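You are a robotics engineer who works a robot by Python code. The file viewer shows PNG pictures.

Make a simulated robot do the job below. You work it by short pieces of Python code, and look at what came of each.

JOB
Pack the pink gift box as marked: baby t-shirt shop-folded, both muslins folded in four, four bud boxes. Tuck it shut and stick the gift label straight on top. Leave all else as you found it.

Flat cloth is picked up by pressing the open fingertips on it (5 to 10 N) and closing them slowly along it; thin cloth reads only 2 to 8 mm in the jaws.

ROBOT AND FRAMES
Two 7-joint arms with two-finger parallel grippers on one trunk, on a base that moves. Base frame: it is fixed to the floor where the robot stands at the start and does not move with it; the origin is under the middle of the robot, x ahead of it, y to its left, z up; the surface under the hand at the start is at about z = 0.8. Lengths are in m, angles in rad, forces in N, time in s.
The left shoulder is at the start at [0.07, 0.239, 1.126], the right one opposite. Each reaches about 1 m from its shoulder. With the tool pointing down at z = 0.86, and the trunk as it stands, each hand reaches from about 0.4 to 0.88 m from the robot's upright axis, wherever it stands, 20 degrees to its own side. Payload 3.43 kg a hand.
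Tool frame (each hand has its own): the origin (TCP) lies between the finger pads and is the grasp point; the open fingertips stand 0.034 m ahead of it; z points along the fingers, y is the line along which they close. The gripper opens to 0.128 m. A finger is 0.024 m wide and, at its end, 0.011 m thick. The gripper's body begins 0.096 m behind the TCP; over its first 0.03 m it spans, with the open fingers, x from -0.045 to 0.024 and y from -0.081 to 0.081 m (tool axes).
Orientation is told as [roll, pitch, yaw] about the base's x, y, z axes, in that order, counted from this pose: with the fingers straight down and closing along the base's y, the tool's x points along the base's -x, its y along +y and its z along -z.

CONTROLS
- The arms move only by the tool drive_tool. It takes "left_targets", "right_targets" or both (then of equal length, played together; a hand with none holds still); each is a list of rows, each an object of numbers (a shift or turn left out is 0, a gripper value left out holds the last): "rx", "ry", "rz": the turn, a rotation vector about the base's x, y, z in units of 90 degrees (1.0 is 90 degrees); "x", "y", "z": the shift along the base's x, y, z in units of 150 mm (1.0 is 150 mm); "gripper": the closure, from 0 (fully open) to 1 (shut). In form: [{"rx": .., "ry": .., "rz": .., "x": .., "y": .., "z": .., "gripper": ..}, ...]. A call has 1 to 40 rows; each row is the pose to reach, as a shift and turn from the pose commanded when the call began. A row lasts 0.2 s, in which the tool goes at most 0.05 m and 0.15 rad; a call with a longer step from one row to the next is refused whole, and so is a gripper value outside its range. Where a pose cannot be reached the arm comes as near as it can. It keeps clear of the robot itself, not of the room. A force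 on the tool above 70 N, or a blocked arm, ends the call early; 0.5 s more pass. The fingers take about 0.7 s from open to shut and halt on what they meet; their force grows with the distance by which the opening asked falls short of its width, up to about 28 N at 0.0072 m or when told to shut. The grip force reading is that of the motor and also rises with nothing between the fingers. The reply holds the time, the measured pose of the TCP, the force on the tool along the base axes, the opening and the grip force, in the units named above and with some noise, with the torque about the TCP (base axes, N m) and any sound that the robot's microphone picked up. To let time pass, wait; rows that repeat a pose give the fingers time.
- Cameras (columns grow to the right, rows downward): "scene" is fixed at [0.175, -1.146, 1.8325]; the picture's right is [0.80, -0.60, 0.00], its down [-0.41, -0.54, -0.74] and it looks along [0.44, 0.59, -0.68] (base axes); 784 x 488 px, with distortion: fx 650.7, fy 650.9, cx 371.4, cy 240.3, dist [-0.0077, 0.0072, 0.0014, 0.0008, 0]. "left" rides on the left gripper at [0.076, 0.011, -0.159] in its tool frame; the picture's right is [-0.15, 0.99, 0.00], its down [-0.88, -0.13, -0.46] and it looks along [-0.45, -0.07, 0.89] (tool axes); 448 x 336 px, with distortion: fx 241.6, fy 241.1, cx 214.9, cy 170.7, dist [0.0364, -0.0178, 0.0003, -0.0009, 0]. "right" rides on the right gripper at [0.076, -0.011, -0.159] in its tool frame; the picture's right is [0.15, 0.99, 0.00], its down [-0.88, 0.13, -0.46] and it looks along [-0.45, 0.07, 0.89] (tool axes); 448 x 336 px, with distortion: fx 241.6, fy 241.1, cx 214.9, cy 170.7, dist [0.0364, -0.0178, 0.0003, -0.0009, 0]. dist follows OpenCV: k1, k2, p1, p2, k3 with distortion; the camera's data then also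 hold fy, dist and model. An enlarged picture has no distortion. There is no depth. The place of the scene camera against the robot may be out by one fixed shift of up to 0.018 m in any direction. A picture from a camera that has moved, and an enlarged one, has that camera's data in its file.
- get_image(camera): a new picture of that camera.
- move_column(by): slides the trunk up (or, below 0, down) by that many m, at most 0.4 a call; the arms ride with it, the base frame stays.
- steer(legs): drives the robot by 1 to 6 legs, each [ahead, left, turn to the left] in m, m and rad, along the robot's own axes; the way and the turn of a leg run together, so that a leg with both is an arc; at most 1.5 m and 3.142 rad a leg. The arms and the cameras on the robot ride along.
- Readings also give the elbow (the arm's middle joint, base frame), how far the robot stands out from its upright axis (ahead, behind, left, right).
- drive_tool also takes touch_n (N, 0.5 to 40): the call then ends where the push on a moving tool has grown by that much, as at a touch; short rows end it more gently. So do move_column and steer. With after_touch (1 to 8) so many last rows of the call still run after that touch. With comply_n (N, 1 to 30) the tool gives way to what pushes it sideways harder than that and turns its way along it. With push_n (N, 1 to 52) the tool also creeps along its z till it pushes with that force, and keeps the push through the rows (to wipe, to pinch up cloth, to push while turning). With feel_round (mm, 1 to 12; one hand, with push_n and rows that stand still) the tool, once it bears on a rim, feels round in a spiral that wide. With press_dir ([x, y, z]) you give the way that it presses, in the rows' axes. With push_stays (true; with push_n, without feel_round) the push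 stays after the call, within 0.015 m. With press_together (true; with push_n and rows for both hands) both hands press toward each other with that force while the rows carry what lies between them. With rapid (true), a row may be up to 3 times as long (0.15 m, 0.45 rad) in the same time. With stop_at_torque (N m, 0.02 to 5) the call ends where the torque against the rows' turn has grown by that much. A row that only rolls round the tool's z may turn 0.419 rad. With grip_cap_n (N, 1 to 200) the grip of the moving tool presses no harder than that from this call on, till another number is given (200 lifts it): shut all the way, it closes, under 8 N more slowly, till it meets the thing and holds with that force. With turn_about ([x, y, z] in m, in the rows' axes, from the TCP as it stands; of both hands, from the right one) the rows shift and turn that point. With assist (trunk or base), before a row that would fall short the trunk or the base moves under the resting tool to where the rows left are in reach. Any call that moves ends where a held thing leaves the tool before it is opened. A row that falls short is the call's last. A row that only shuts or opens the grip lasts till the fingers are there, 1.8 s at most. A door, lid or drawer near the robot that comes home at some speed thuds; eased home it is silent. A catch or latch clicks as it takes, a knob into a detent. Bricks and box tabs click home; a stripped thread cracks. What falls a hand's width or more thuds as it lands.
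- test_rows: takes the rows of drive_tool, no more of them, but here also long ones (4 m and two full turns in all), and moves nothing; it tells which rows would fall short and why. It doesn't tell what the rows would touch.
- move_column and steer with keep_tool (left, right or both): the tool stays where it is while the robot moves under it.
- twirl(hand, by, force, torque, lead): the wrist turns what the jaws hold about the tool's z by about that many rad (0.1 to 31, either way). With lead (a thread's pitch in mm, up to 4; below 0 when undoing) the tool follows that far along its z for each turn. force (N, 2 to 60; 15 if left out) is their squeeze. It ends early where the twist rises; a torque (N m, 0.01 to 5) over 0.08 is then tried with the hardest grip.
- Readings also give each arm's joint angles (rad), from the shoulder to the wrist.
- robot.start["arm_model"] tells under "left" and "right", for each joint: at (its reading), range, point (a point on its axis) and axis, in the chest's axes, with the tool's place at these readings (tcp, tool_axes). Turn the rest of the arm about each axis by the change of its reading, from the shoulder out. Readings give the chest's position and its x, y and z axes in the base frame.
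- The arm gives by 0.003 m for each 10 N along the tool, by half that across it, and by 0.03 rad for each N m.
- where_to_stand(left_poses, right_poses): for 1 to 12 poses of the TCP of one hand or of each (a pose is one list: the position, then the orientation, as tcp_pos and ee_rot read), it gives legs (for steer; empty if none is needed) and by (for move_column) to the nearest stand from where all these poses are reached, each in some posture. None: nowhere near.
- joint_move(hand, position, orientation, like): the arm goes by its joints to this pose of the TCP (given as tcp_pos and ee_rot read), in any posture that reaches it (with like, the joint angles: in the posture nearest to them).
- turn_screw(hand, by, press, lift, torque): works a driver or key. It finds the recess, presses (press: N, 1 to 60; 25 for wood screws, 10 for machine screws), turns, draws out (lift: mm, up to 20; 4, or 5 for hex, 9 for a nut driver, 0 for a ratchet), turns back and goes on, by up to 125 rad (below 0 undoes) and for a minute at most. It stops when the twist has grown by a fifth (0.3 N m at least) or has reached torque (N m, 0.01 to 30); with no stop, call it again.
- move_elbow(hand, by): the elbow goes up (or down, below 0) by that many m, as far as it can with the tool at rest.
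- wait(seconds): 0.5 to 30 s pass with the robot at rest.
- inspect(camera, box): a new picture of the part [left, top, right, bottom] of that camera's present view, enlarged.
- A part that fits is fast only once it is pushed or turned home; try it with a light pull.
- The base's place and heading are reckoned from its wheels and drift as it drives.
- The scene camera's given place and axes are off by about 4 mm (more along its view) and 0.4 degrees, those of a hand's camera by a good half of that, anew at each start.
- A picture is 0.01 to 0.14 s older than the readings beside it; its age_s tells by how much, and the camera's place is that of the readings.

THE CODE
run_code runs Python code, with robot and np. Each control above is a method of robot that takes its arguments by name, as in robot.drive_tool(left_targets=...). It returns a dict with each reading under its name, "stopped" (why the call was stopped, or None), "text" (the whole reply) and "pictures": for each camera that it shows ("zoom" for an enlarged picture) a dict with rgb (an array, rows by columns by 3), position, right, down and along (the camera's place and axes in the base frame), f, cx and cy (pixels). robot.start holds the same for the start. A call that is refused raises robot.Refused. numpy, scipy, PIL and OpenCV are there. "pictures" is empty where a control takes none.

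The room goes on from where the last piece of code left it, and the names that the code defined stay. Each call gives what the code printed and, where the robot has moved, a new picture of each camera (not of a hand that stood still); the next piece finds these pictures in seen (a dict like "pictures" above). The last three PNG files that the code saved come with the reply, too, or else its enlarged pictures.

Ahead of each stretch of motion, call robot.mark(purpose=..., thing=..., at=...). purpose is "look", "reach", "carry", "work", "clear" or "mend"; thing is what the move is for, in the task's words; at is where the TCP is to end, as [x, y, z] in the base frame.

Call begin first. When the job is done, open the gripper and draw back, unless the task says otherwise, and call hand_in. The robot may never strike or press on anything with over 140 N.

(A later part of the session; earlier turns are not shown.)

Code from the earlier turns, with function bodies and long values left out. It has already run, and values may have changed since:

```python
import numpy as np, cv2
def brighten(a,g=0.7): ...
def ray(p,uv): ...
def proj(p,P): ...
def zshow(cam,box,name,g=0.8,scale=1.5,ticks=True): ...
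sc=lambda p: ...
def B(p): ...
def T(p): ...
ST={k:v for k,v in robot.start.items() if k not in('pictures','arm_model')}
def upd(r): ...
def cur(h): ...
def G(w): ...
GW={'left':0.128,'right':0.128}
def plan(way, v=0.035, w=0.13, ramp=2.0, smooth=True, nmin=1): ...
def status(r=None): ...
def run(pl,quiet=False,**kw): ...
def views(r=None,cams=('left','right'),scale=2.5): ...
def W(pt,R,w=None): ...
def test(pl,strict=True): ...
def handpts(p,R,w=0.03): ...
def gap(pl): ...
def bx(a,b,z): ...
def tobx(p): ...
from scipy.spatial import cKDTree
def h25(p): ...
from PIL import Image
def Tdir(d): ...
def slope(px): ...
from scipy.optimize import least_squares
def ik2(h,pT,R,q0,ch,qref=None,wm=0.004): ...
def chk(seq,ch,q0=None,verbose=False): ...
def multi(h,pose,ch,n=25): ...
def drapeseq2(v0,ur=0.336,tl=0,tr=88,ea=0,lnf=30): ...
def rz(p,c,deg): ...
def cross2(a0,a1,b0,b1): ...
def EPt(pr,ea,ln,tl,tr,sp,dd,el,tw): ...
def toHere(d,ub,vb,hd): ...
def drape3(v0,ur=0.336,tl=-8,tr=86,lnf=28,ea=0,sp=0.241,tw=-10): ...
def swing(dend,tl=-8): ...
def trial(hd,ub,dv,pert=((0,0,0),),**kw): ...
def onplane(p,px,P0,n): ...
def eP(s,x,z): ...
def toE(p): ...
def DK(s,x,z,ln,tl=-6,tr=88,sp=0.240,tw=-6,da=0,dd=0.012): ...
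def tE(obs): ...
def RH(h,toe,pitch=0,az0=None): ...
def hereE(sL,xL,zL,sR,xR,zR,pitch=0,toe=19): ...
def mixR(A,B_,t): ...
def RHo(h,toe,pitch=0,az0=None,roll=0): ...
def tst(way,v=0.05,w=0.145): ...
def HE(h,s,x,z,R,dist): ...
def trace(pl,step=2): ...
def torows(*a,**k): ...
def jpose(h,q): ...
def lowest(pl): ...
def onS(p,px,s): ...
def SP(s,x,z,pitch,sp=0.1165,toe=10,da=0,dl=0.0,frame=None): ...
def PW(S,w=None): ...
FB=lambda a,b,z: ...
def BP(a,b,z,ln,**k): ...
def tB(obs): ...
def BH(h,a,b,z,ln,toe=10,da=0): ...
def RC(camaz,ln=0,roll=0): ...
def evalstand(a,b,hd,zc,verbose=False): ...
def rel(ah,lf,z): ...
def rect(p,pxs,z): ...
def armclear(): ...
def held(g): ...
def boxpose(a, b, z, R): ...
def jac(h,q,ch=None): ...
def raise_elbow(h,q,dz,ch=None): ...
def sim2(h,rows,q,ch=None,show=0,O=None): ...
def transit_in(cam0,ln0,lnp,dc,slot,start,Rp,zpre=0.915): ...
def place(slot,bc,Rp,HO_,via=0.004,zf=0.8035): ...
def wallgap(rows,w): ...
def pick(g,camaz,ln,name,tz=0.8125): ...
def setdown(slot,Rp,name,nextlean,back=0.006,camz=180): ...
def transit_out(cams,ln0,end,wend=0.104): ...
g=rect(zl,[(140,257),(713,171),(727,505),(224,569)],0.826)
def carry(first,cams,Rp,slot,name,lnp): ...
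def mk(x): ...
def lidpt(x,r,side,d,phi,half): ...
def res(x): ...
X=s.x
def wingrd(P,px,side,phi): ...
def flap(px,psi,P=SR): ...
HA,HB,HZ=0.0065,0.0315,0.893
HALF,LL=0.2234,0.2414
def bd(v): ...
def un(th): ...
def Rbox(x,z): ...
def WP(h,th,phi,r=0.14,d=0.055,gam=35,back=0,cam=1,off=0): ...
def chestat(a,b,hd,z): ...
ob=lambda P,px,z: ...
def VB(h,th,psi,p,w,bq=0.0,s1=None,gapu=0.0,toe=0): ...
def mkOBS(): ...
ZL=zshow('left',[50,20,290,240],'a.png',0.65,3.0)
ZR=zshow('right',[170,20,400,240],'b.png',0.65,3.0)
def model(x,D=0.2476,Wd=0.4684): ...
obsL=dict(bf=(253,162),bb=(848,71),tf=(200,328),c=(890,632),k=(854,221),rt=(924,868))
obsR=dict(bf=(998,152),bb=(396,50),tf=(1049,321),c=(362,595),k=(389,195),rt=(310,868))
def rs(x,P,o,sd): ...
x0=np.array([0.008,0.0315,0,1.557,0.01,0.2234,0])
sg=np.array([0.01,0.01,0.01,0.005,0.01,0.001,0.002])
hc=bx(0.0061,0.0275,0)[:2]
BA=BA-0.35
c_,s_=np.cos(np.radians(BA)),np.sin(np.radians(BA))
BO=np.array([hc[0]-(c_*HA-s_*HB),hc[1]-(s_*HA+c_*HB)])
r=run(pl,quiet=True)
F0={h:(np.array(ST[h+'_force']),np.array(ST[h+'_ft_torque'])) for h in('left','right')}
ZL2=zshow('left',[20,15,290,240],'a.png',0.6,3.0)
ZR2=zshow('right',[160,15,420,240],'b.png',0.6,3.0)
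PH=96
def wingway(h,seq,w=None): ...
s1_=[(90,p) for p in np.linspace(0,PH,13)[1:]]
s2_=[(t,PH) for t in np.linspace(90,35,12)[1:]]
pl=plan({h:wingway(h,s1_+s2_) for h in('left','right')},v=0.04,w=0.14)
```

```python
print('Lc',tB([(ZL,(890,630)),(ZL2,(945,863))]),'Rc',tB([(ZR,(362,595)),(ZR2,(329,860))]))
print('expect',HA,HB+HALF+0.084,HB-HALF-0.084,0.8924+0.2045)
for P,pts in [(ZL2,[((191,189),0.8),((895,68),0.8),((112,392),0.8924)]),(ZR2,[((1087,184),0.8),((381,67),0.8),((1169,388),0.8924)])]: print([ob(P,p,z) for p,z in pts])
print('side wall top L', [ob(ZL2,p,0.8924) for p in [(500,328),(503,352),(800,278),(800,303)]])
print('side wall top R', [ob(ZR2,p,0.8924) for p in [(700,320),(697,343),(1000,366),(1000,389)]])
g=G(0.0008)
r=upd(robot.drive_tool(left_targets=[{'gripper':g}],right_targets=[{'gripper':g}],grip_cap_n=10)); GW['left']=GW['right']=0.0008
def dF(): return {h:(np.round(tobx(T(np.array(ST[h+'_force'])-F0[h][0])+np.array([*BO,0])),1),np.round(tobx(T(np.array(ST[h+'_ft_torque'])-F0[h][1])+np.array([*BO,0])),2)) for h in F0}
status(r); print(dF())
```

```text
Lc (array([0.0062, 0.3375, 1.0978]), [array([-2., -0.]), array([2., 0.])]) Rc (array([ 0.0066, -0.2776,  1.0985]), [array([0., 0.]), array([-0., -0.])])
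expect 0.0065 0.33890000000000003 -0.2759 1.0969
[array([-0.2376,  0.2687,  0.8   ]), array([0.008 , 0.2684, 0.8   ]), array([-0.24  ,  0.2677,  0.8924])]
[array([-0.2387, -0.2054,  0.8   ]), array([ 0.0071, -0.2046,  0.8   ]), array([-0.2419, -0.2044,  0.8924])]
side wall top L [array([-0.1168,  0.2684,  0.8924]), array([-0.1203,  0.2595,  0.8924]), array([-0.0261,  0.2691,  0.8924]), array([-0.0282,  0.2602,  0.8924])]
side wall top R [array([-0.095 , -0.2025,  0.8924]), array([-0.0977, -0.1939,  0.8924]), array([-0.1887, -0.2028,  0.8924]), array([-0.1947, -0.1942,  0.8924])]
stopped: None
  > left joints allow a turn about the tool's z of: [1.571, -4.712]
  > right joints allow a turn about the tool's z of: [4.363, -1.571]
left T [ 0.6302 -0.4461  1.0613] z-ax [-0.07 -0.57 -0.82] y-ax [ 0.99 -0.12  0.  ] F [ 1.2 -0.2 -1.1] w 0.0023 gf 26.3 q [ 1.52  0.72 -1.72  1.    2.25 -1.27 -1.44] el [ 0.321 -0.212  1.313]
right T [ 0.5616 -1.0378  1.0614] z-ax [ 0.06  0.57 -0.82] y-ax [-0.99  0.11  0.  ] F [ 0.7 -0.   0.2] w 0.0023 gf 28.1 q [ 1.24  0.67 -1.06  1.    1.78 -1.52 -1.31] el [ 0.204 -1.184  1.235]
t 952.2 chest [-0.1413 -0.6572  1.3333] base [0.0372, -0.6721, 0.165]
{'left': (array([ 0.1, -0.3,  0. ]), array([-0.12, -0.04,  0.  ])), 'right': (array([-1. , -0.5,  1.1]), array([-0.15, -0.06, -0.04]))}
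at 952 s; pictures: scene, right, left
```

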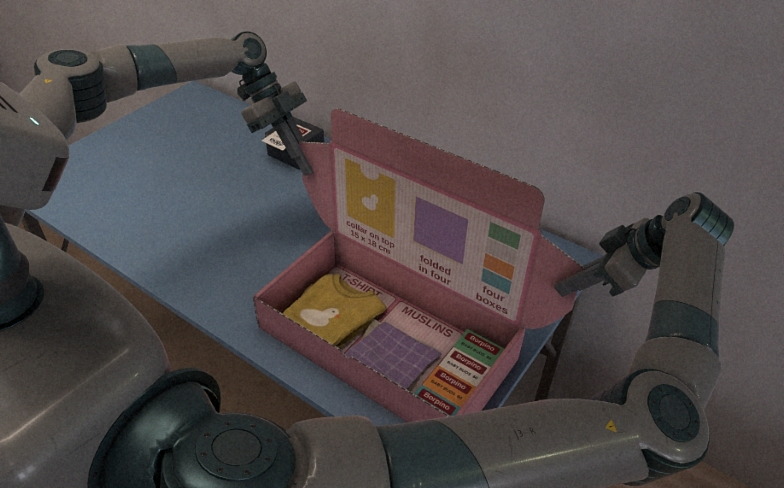

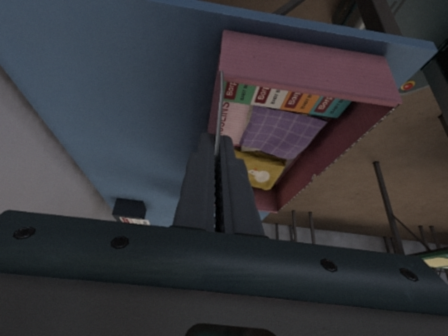

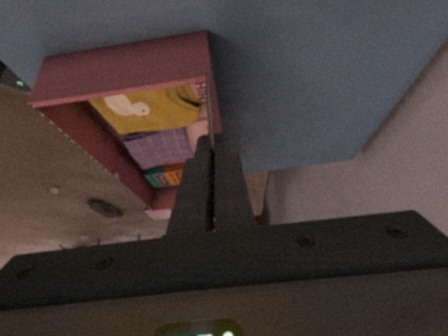

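```python
robot.mark(purpose='work',thing='gift box lid wings',at=[float(x) for x in B(W(*WP('left',90,PH,cam=-1))[0])])
def big(lim=12): return max(np.linalg.norm(v[0]) for v in dF().values())>lim
for seg in (s1_[:5],s1_[5:]):
    pl=plan({h:wingway(h,seg) for h in('left','right')},v=0.03,w=0.11,ramp=1.5)
    r=run(pl,quiet=True); print(seg[-1],r['stopped'],[l for l in r['text'].split('\n') if 'sound' in l or 'heard' in l],dF(),ST['left_grip_force'],ST['right_grip_force'],ST['left_grip_width'],ST['right_grip_width'])
    if r['stopped'] or big(): break
status(r); Pv=views()
```

```text
(90, np.float64(40.0)) None [] {'left': (array([-0.2,  2.5, -0.4]), array([-0.04, -0.18, -0.08])), 'right': (array([-1.1, -2.4,  0.5]), array([ 0.13, -0.2 , -0.09]))} 11.2 11.9 0.0028 0.0028
(90, np.float64(96.0)) None [] {'left': (array([-1.9, -1. , -0.4]), array([-0.13, -0.61, -0.28])), 'right': (array([-1.3, -0.2,  2.6]), array([0.24, 0.02, 0.05]))} 11.2 11.0 0.003 0.0028
stopped: None
  > left joints allow a turn about the tool's z of: [4.887, -3.142]
  > right joints allow a turn about the tool's z of: [3.142, -4.887]
left T [ 0.5464 -0.5197  1.0616] z-ax [ 0.57 -0.02 -0.82] y-ax [ 0.02  1.   -0.  ] F [-0.9 -0.7 -1.5] w 0.003 gf 11.2 q [ 1.69  0.72 -1.96  2.01  0.87 -1.2   1.6 ] el [ 0.317 -0.207  1.365]
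right T [ 0.4967 -0.9473  1.0616] z-ax [ 0.56 -0.12 -0.82] y-ax [0.21 0.98 0.  ] F [0.4 0.4 1.7] w 0.0028 gf 11.0 q [ 1.09  0.71 -1.15  2.    0.7  -1.6   1.21] el [ 0.174 -1.193  1.19 ]
t 957.4 chest [-0.1425 -0.6575  1.3361] base [0.0372, -0.6721, 0.165]
at 957 s; pictures: scene, right, left, left.png, right.png
```

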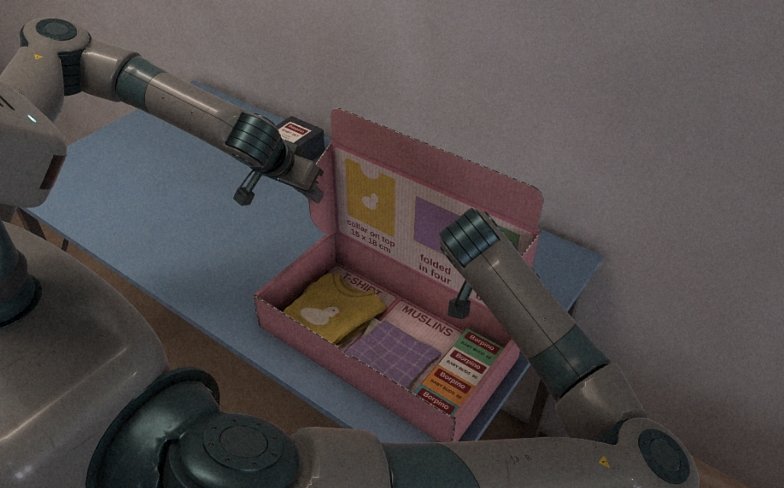

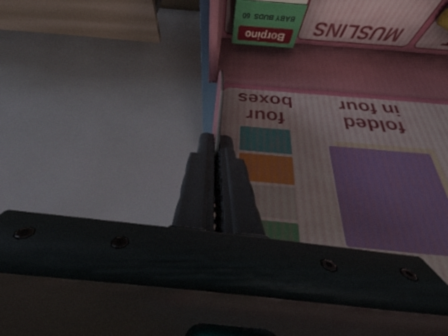

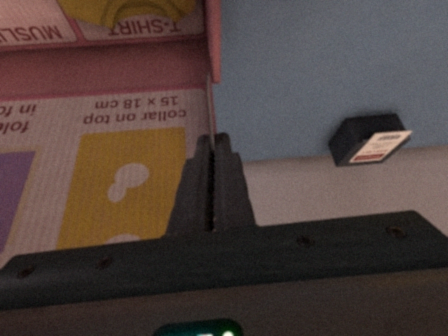

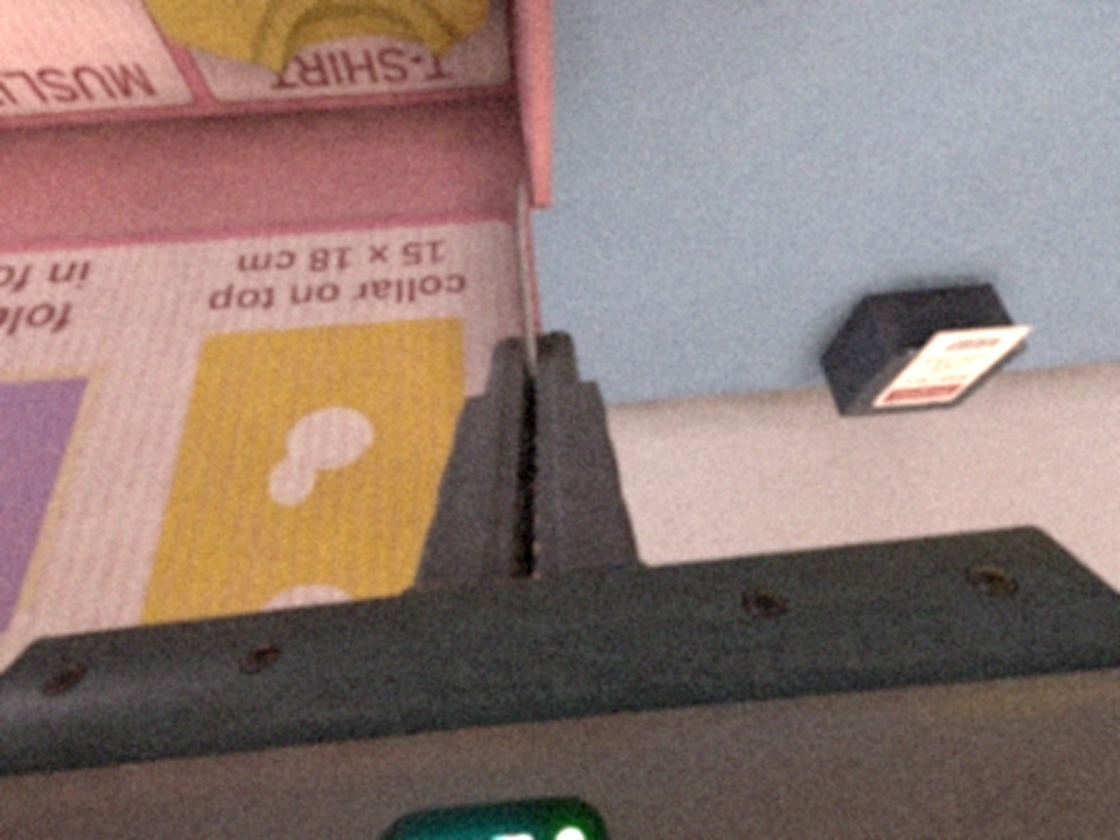

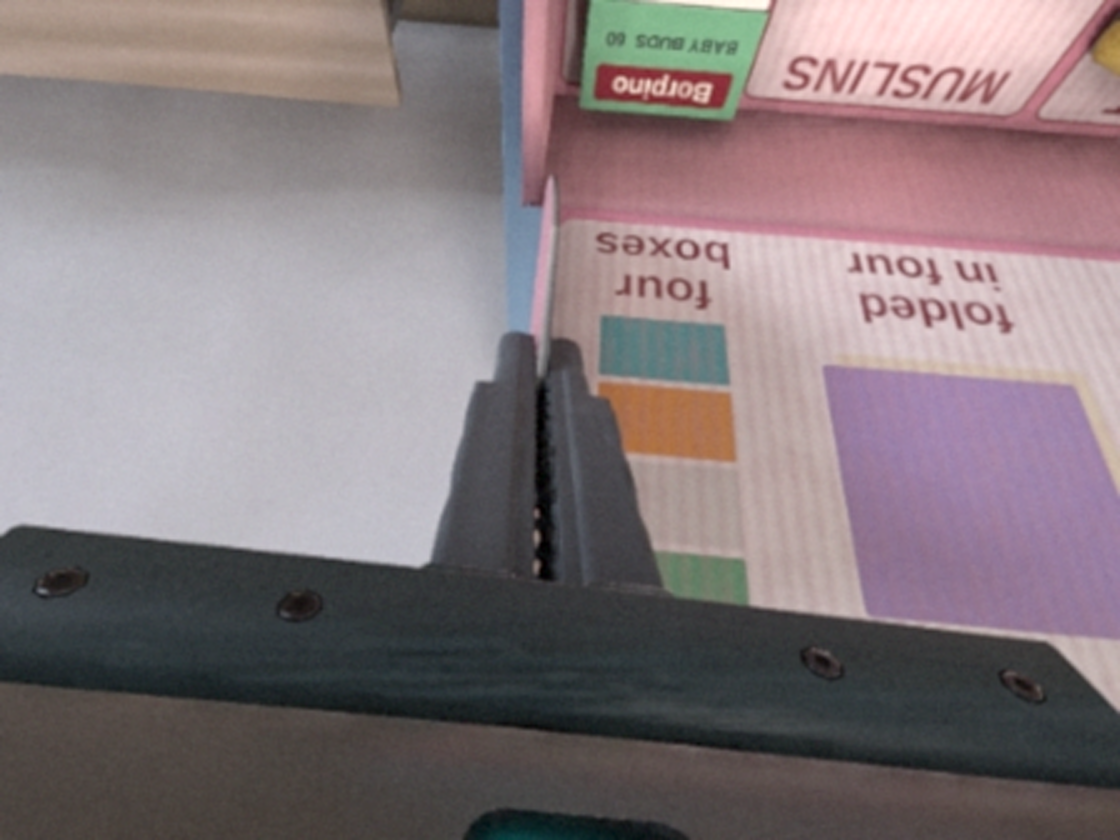

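```python
robot.mark(purpose='work',thing='gift box lid',at=[float(x) for x in B(W(*WP('left',35,PH,cam=-1))[0])])
for seg in (s2_[:5],s2_[5:]):
    pl=plan({h:wingway(h,seg) for h in('left','right')},v=0.025,w=0.08,ramp=1.5); test(pl)
    r=run(pl,quiet=True); print(seg[-1],r['stopped'],dF(),ST['left_grip_force'],ST['right_grip_force'],ST['left_grip_width'],ST['right_grip_width'])
    if r['stopped'] or big(): break
status(r); Pv=views(); q1=zshow('scene',[240,170,600,470],'a.png',0.7,1.5)
```

```text
7 rows; every row is in reach
(np.float64(65.0), 96) None {'left': (array([-1.9,  0.5,  1.2]), array([ 0.08, -0.84, -0.42])), 'right': (array([-0.3,  0.4,  3.5]), array([ 0.08, -0.47,  0.  ]))} 11.2 11.0 0.0028 0.0028
9 rows; every row is in reach
(np.float64(35.0), 96) None {'left': (array([-2.2,  1.2, -1.8]), array([ 0.32, -1.16, -0.76])), 'right': (array([-3.1,  2.2,  3.6]), array([ 0.04, -0.54, -0.63]))} 11.5 11.4 0.0028 0.0028
stopped: None
  > left joints allow a turn about the tool's z of: [5.411, -1.047]
  > right joints allow a turn about the tool's z of: [1.222, -5.411]
left T [ 0.4412 -0.5078  0.9305] z-ax [ 1.   -0.06  0.  ] y-ax [ 0.06  0.99 -0.08] F [-1.   1.5 -2.9] w 0.0028 gf 11.5 q [ 0.89  0.7  -2.01  1.98 -0.88 -1.69  2.12] el [ 0.239 -0.206  1.105]
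right T [ 0.391  -0.9351  0.931 ] z-ax [ 0.99 -0.17  0.  ] y-ax [0.17 0.98 0.08] F [-1.   3.   2.7] w 0.0028 gf 11.4 q [ 0.5   0.74 -1.48  1.98 -1.04 -1.39  1.9 ] el [ 0.026 -1.187  1.04 ]
t 961.7 chest [-0.1449 -0.6571  1.333 ] base [0.0372, -0.6721, 0.165]
at 962 s; pictures: scene, right, left, left.png, right.png, a.png
```

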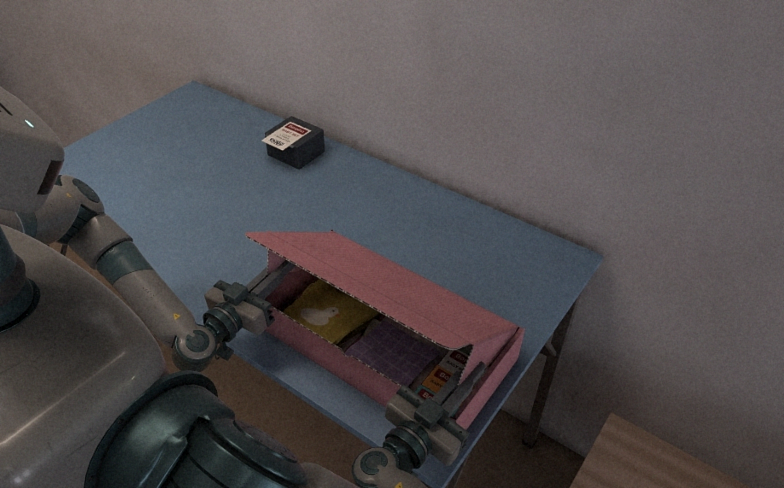

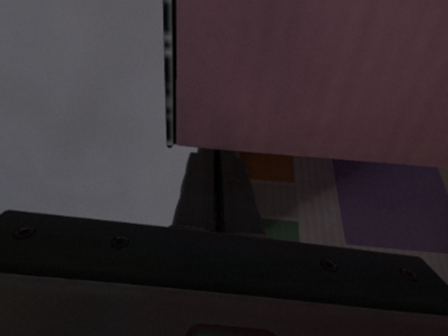

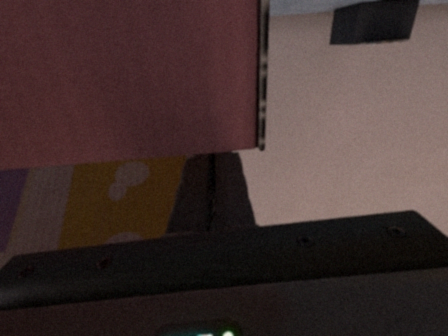

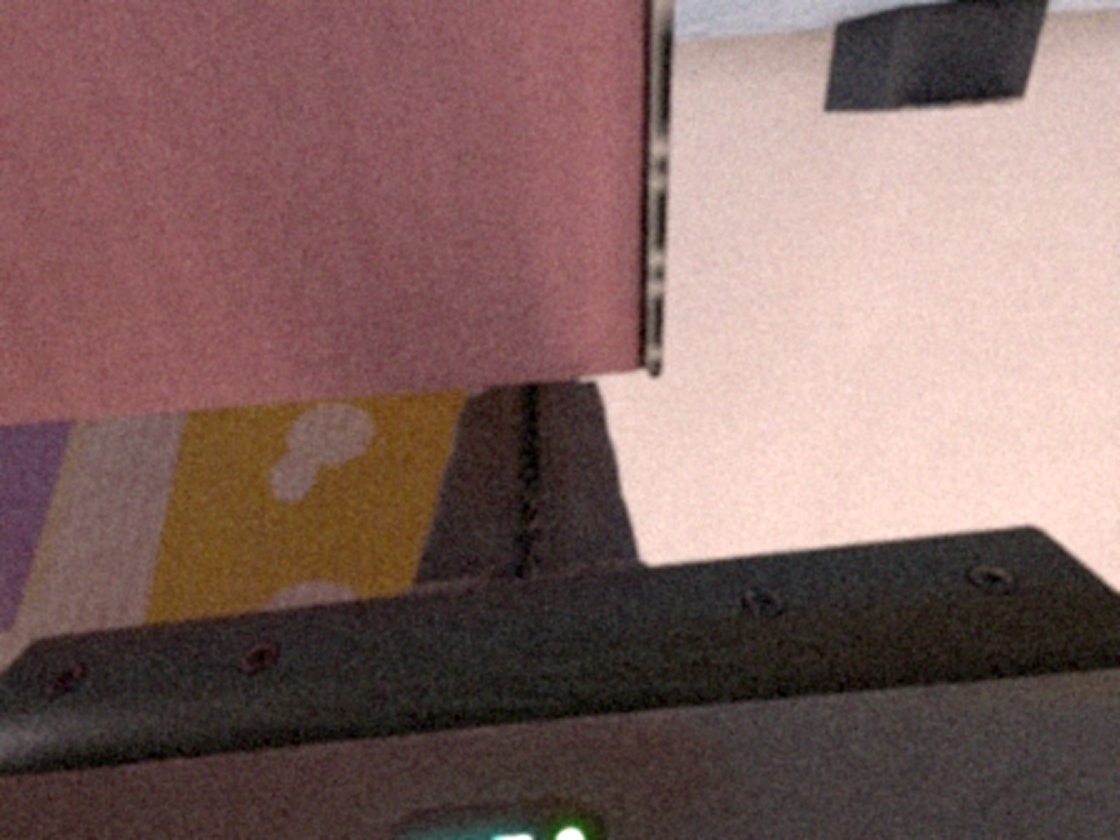

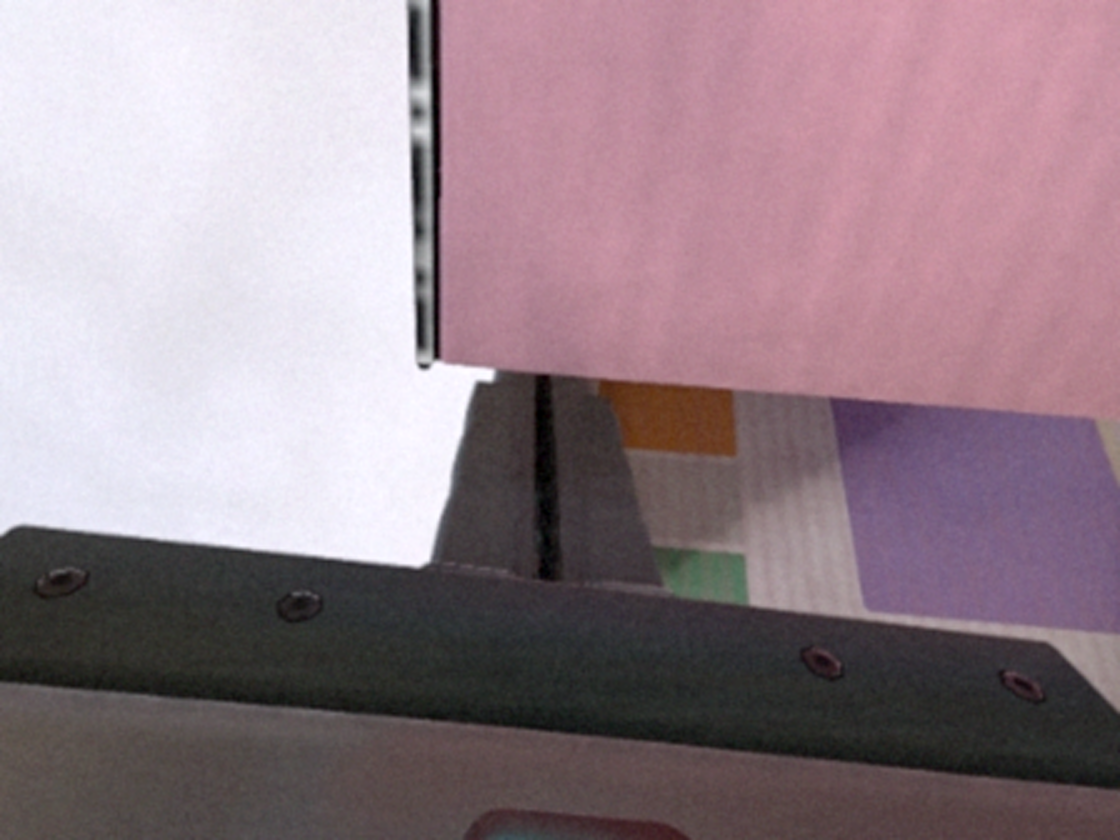

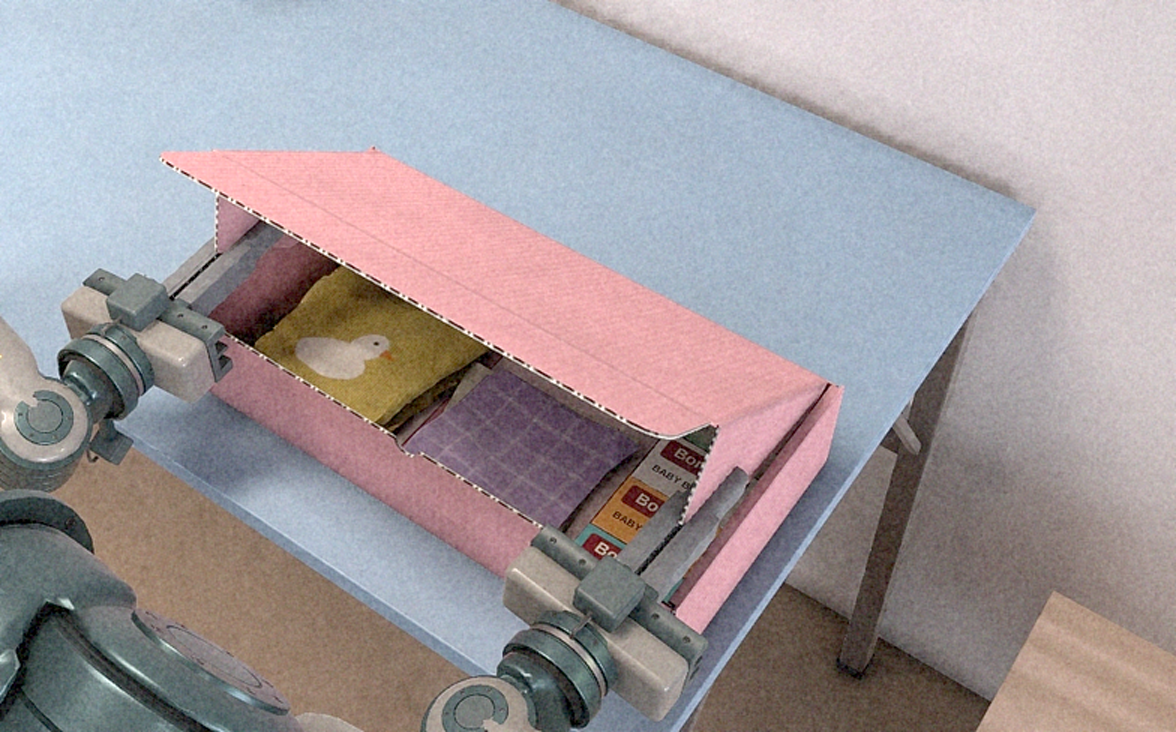

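```python
Sq=sc(q1)
def scn(a,b,z): return mk(X)(a-HA-0.0014,b-HB,z-0.0006)   # box coords -> the scene camera's frame
def flappt(th,psi,s,bq):
    u,n=un(th); ps=np.radians(psi); return np.array([HA,HB+bq,HZ])+LL*u+s*(np.cos(ps)*u-np.sin(ps)*n)
for th,psi in [(35,0),(35,3),(34,0)]:
    print(th,psi,[np.round(proj(Sq,scn(*flappt(th,psi,s_,b_)))) for s_,b_ in [(0,-HALF),(0,HALF),(0.08,0.195),(0.08,-0.195)]])
print(np.round(proj(Sq,scn(HA+0.0014,HB-0.2342,0.893))),np.round(proj(Sq,scn(HA+0.0014,HB+0.2342,0.893))))
def mkOBS2(th,psi,phi=88):
    pts=[]; u,n=un(th); H=np.array([HA,HB,HZ]); f=np.radians(phi)
    for b in np.arange(-0.234,0.235,0.005):
        for z in np.arange(0.894,0.80,-0.01): pts.append((HA-0.246,HB+b,z))
        if abs(b)<0.225:
            for r_ in np.arange(0,LL,0.006): pts.append(H+r_*u+[0,b,0])
        if abs(b)<0.219:
            for s_ in np.arange(0,0.081,0.005): pts.append(flappt(th,psi,s_,b))
    for a in np.arange(-0.245,0.001,0.004):
        for z in (0.894,0.87,0.85,0.83): pts+=[(HA+a,HB+0.234,z),(HA+a,HB-0.234,z)]
    for d in np.arange(0,0.085,0.004):
        for r_ in np.arange(np.interp(d,[0.011,0.024,0.039,0.052,0.064,0.0846],[0,0.008,0.022,0.04,0.06,0.103]),0.2343-0.355*d,0.004):
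            pts+=[H+r_*u+np.array([0,s_*(HALF+d*np.cos(f)),0])-d*np.sin(f)*n for s_ in(1,-1)]
    return B(np.array([bx(*p) for p in pts]))
OBS=mkOBS2(35,0)
WV=0.06; S1=VB('left',35,104,70,WV)[2][0]; print(S1)
e0=WP('left',35,PH,cam=-1); v0=VB('left',35,-14,68,WV,s1=S1+0.004)
wayA=[W(*WP('left',35,PH,back=0.03,cam=-1,off=0.003),0.028),W(*WP('left',35,PH,back=0.075,cam=-1,off=0.012),0.03),
      W(bx(-0.225,0.305,0.955),mixR(e0[1],v0[1],0.25),0.035),W(bx(-0.205,0.325,1.03),mixR(e0[1],v0[1],0.62),0.045),W(bx(-0.20,0.27,1.10),mixR(e0[1],v0[1],0.9),0.055),
      W(bx(-0.195,0.12,1.10),v0[1],WV),W(v0[0],v0[1],WV)]
GW['left']=0.024; pl=plan({'left':wayA},v=0.04,w=0.135); GW['left']=0.0008
test(pl,strict=False); kd=cKDTree(OBS); print([round(float(kd.query(handpts(*x))[0].min()),3) for x in pl['left']])
print(sim2('left',pl['left'],np.array(ST['left_joint angles']),show=3)[1]); print(tobx(v0[0])); print(gap(pl))
```

```text
35 0 [array([721., 432.]), array([213., 157.]), array([172., 174.]), array([634., 431.])]
35 3 [array([721., 432.]), array([213., 157.]), array([170., 179.]), array([631., 437.])]
34 0 [array([718., 438.]), array([211., 162.]), array([169., 181.]), array([630., 439.])]
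[844. 386.] [374. 148.]
0.0489
24 rows; every row is in reach
[0.012, 0.016, 0.024, 0.024, 0.018, 0.024, 0.031, 0.037, 0.043, 0.046, 0.05, 0.053, 0.053, 0.043, 0.032, 0.025, 0.022, 0.02, 0.021, 0.021, 0.021, 0.015, 0.009, 0.007]
0 [ 0.88  0.7  -2.01  1.98 -0.88 -1.7   2.12] el [-0.41  0.52  1.1 ] up 0.244 fore 0.133
3 [ 0.86  0.79 -2.12  2.16 -0.97 -1.74  2.  ] el [-0.44  0.56  1.11] up 0.281 fore 0.206
6 [ 1.13  1.06 -2.28  2.34 -0.83 -1.38  1.76] el [-0.47  0.63  1.21] up 0.353 fore 0.201
9 [ 1.53  1.22 -2.38  2.46 -0.4  -1.01  1.32] el [-0.51  0.67  1.3 ] up 0.393 fore 0.185
12 [ 2.03  1.17 -2.55  2.48  0.3  -0.84  0.75] el [-0.5   0.66  1.39] up 0.405 fore 0.191
15 [ 2.3   0.85 -2.55  2.43  0.95 -0.84  0.37] el [-0.44  0.58  1.51] up 0.407 fore 0.221
18 [ 2.27  0.46 -2.42  2.32  1.23 -0.85  0.36] el [-0.36  0.44  1.57] up 0.393 fore 0.224
21 [ 2.21  0.17 -2.28  2.15  1.41 -0.88  0.38] el [-0.32  0.32  1.57] up 0.377 fore 0.219
23 [ 2.18  0.08 -2.25  2.1   1.43 -0.89  0.42] el [-0.31  0.28  1.56] up 0.369 fore 0.210
{'err': 0.0001, 'margin': 0.02, 'up': 0.244, 'fore': 0.133}
[-0.1971  0.0315  1.0835]
0.15186022684359807
at 962 s; pictures: scene
```

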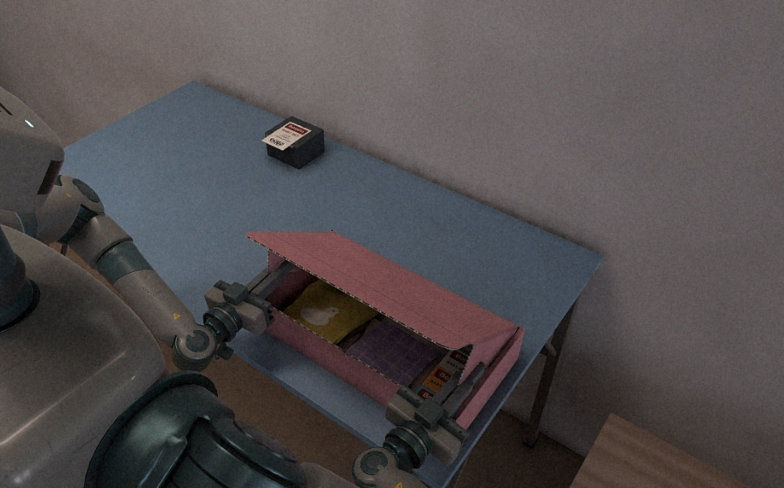

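```python
OBS=mkOBS2(36.3,-2); kd=cKDTree(OBS)
v0=VB('left',36.3,-16,68,WV,s1=S1+0.004)
wayA=[W(*WP('left',35,PH,back=0.03,cam=-1,off=0.004),0.028),W(*WP('left',35,PH,back=0.07,cam=-1,off=0.016),0.03),
      W(bx(-0.20,0.32,0.95),mixR(e0[1],v0[1],0.25),0.035),W(bx(-0.165,0.335,1.025),mixR(e0[1],v0[1],0.62),0.045),W(bx(-0.165,0.275,1.10),mixR(e0[1],v0[1],0.9),0.055),
      W(bx(-0.183,0.125,1.105),v0[1],WV),W(v0[0],v0[1],WV)]
robot.mark(purpose='reach',thing='gift box tuck flap',at=[float(x) for x in B(W(*v0[:2])[0])])
GW['left']=0.024; pl=plan({'left':wayA},v=0.04,w=0.135)
test(pl); print([round(float(kd.query(handpts(*x))[0].min()),3) for x in pl['left']])
r=upd(robot.drive_tool(left_targets=[{'gripper':G(0.024)}])); print(r['stopped'],dF())
r=run(pl); print(dF()); Pv=views(cams=('left',)); q1=zshow('scene',[240,170,600,470],'a.png',0.7,1.5)
```

```text
24 rows; every row is in reach
[0.012, 0.019, 0.02, 0.011, 0.009, 0.027, 0.036, 0.04, 0.044, 0.047, 0.05, 0.052, 0.051, 0.046, 0.044, 0.039, 0.034, 0.029, 0.027, 0.025, 0.022, 0.015, 0.009, 0.006]
None {'left': (array([-2.2,  2.3, -3.3]), array([ 0.19, -0.86, -0.46])), 'right': (array([-3.1,  1.9,  3.4]), array([ 0.06, -0.55, -0.63]))}
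stopped: None
  > left joints allow a turn about the tool's z of: [3.316, -2.793]
left T [ 0.3868 -0.7178  1.1227] z-ax [ 0.37 -0.04 -0.93] y-ax [ 0.92 -0.1   0.37] F [-0.6  0.5 -1.3] w 0.0598 gf 0.1 q [ 1.97  0.23 -1.99  2.1   1.36 -1.21  0.34] el [ 0.35  -0.405  1.487]
right T [ 0.3908 -0.935   0.93  ] z-ax [ 0.99 -0.17  0.  ] y-ax [0.17 0.98 0.08] F [-1.4  3.3  2.5] w 0.0028 gf 11.7 q [ 0.5   0.74 -1.48  1.98 -1.04 -1.39  1.9 ] el [ 0.026 -1.187  1.04 ]
t 968.7 chest [-0.1441 -0.6581  1.3335] base [0.0372, -0.6721, 0.165]
{'left': (array([-1.7,  0.2, -0.2]), array([ 0.09, -0.3 ,  0.04])), 'right': (array([-3.5,  2.5,  3.4]), array([ 0.03, -0.49, -0.58]))}
at 969 s; pictures: scene, left, left.png, a.png
```

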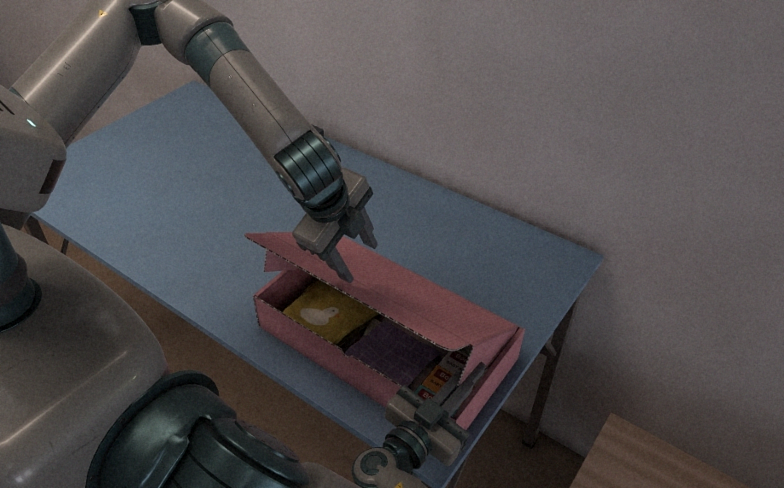

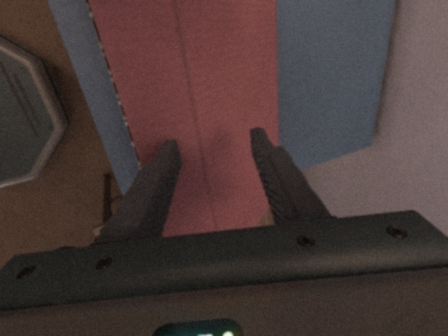

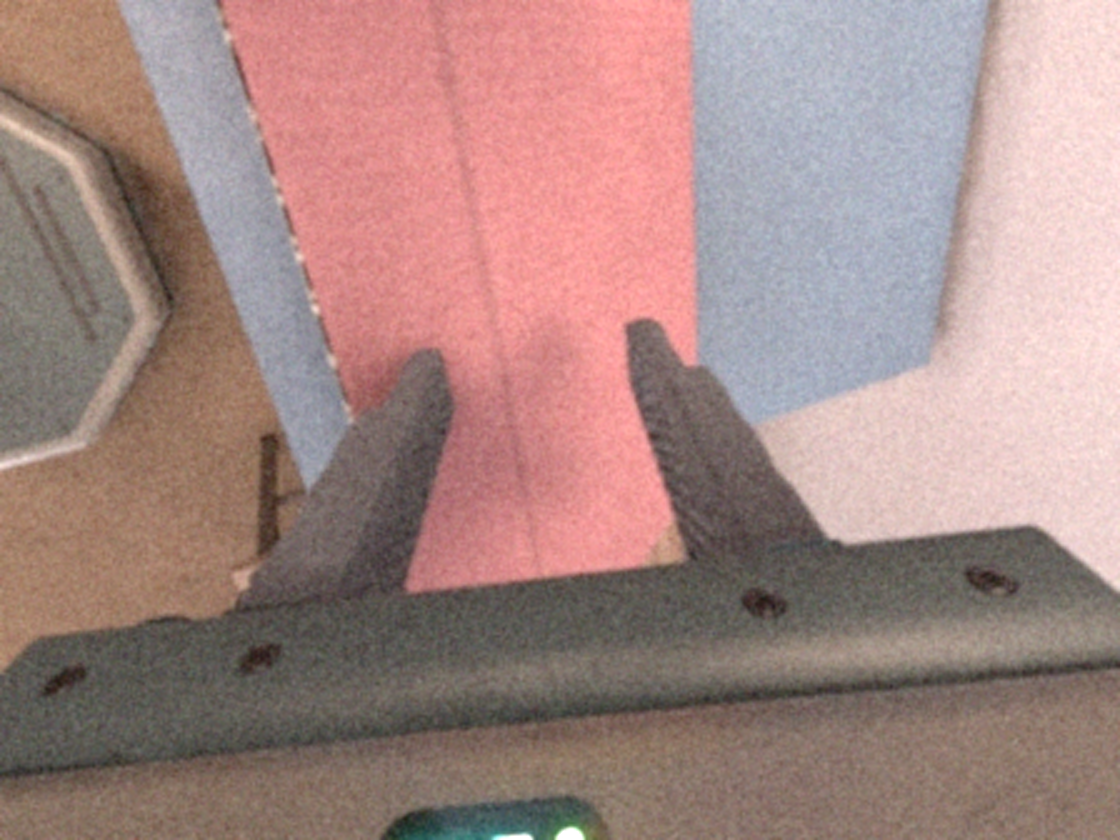

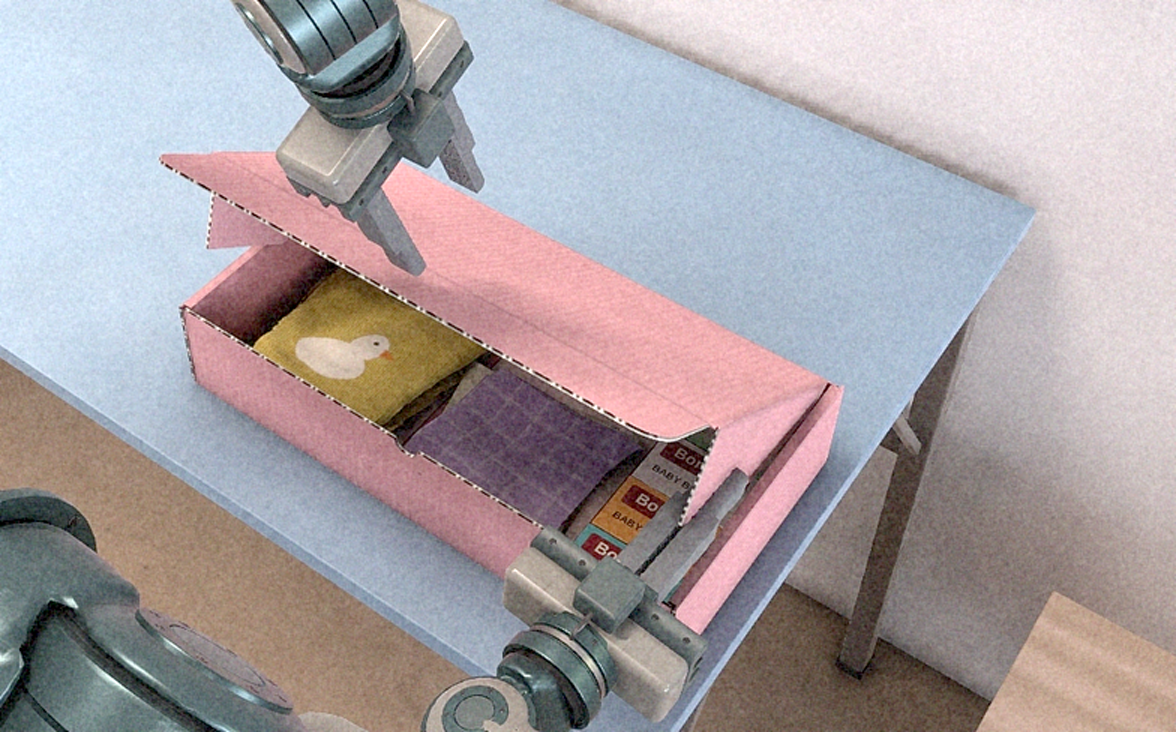

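```python
PLv=Pv['left']; Sq=sc(q1)
def linefit(hp,sp,x0):
    def dist(uv,A,B_): d=B_-A; return (d[0]*(uv[1]-A[1])-d[1]*(uv[0]-A[0]))/np.linalg.norm(d)
    def f(x):
        o=[]
        for p in hp:
            C=T(PLv['position']); d=Tdir(ray(PLv,h25(p))[0]); A=bx(x[0],0,x[1]); e=bd([0,1,0]); nn=np.cross(d,e); o.append((A-C)@nn/np.linalg.norm(nn)*1000)
        for p in sp: o.append(dist(np.array(p,float),proj(Sq,scn(x[0],-0.2,x[1])),proj(Sq,scn(x[0],0.25,x[1]))))
        return o
    s=least_squares(f,x0); return np.round(s.x,4),np.round(s.fun,1)
cr=linefit([(436,20),(484,270),(533,540)],[(716,428),(213,151)],[-0.19,1.03]); ft=linefit([(222,10),(300,262),(350,412)],[(163,158),(420,306),(640,428)],[-0.26,1.08])
print(cr,ft); d=cr[0]-[HA,HZ]; print(np.linalg.norm(d),np.degrees(np.arctan2(d[1],-d[0]))); d=ft[0]-cr[0]; print(np.linalg.norm(d),np.degrees(np.arctan2(d[1],-d[0])))
print([ob(PLv,h25(p),0.894) for p in [(692,20),(697,350)]])
print(flappt(35,0,0,0),flappt(35,0,0.08,0))
```

```text
(array([-0.1867,  1.0287]), array([ 0.2, -0.3,  0.2, -2. ,  2.4])) (array([-0.2538,  1.0809]), array([-0.5,  0.5,  0.1,  3.4, -1.5, -1.5]))
0.23609474792972415 35.08347387909273
0.08501323426384862 37.88089469817443
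[array([0.0101, 0.1472, 0.894 ]), array([ 0.0082, -0.0693,  0.894 ])]
[-0.1912  0.0315  1.0315] [-0.2568  0.0315  1.0773]
at 969 s; pictures: none, as the robot has not moved
```

```python
HA=0.0075
PS=104; S1=VB('left',35,PS,70,WV,gapu=0.0015)[2][0]
robot.mark(purpose='work',thing='gift box tuck flap',at=[float(x) for x in B(W(*VB('left',35,PS,70,WV,s1=S1)[:2])[0])])
F0={h:(np.array(ST[h+'_force']),np.array(ST[h+'_ft_torque'])) for h in('left','right')}
ps_=np.linspace(-16,PS,13)[1:]
wy=[W(*VB('left',35,p,np.interp(p,[-16,PS],[68,70]),WV,s1=np.interp(p,[-16,40,PS],[0.053,0.053,S1]))[:2]) for p in ps_]
for seg in (wy[:6],wy[6:]):
    pl=plan({'left':seg},v=0.011,w=0.08,ramp=1.5); test(pl)
    r=run(pl,quiet=True); print(r['stopped'],dF(),ST['right_grip_width'])
    if r['stopped'] or big(15): break
status(r); Pv=views(); q1=zshow('scene',[240,170,600,470],'a.png',0.7,1.5)
```

```text
8 rows; every row is in reach
None {'left': (array([-6.2,  0.8, 12.5]), array([ 0.01,  0.71, -0.06])), 'right': (array([ 4.4, -2.3, -7.1]), array([ 0.08,  0.06, -0.23]))} 0.003
7 rows; every row is in reach
None {'left': (array([-7.4,  4.1,  9.1]), array([ 0.11,  0.31, -0.15])), 'right': (array([ 7.4, -5.2, -5.5]), array([ 0.02,  0.42, -0.87]))} 0.0057
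stopped: None
  > left joints allow a turn about the tool's z of: [3.665, -3.142]
left T [ 0.3981 -0.7184  1.0283] z-ax [ 0.34 -0.03 -0.94] y-ax [ 0.93 -0.11  0.34] F [-7.5  5.4  7.8] w 0.0612 gf 3.9 q [ 1.81  0.2  -2.09  2.02  1.21 -1.15  0.36] el [ 0.37 -0.42  1.42]
right T [ 0.3927 -0.9387  0.9277] z-ax [ 0.98 -0.2  -0.02] y-ax [0.2  0.98 0.08] F [ 5.3 -2.7 -3. ] w 0.0057 gf 11.3 q [ 0.5   0.73 -1.46  1.98 -1.01 -1.41  1.88] el [ 0.028 -1.183  1.037]
t 972.8 chest [-0.1438 -0.6588  1.3329] base [0.0372, -0.6721, 0.165]
at 973 s; pictures: scene, right, left, left.png, right.png, a.png
```

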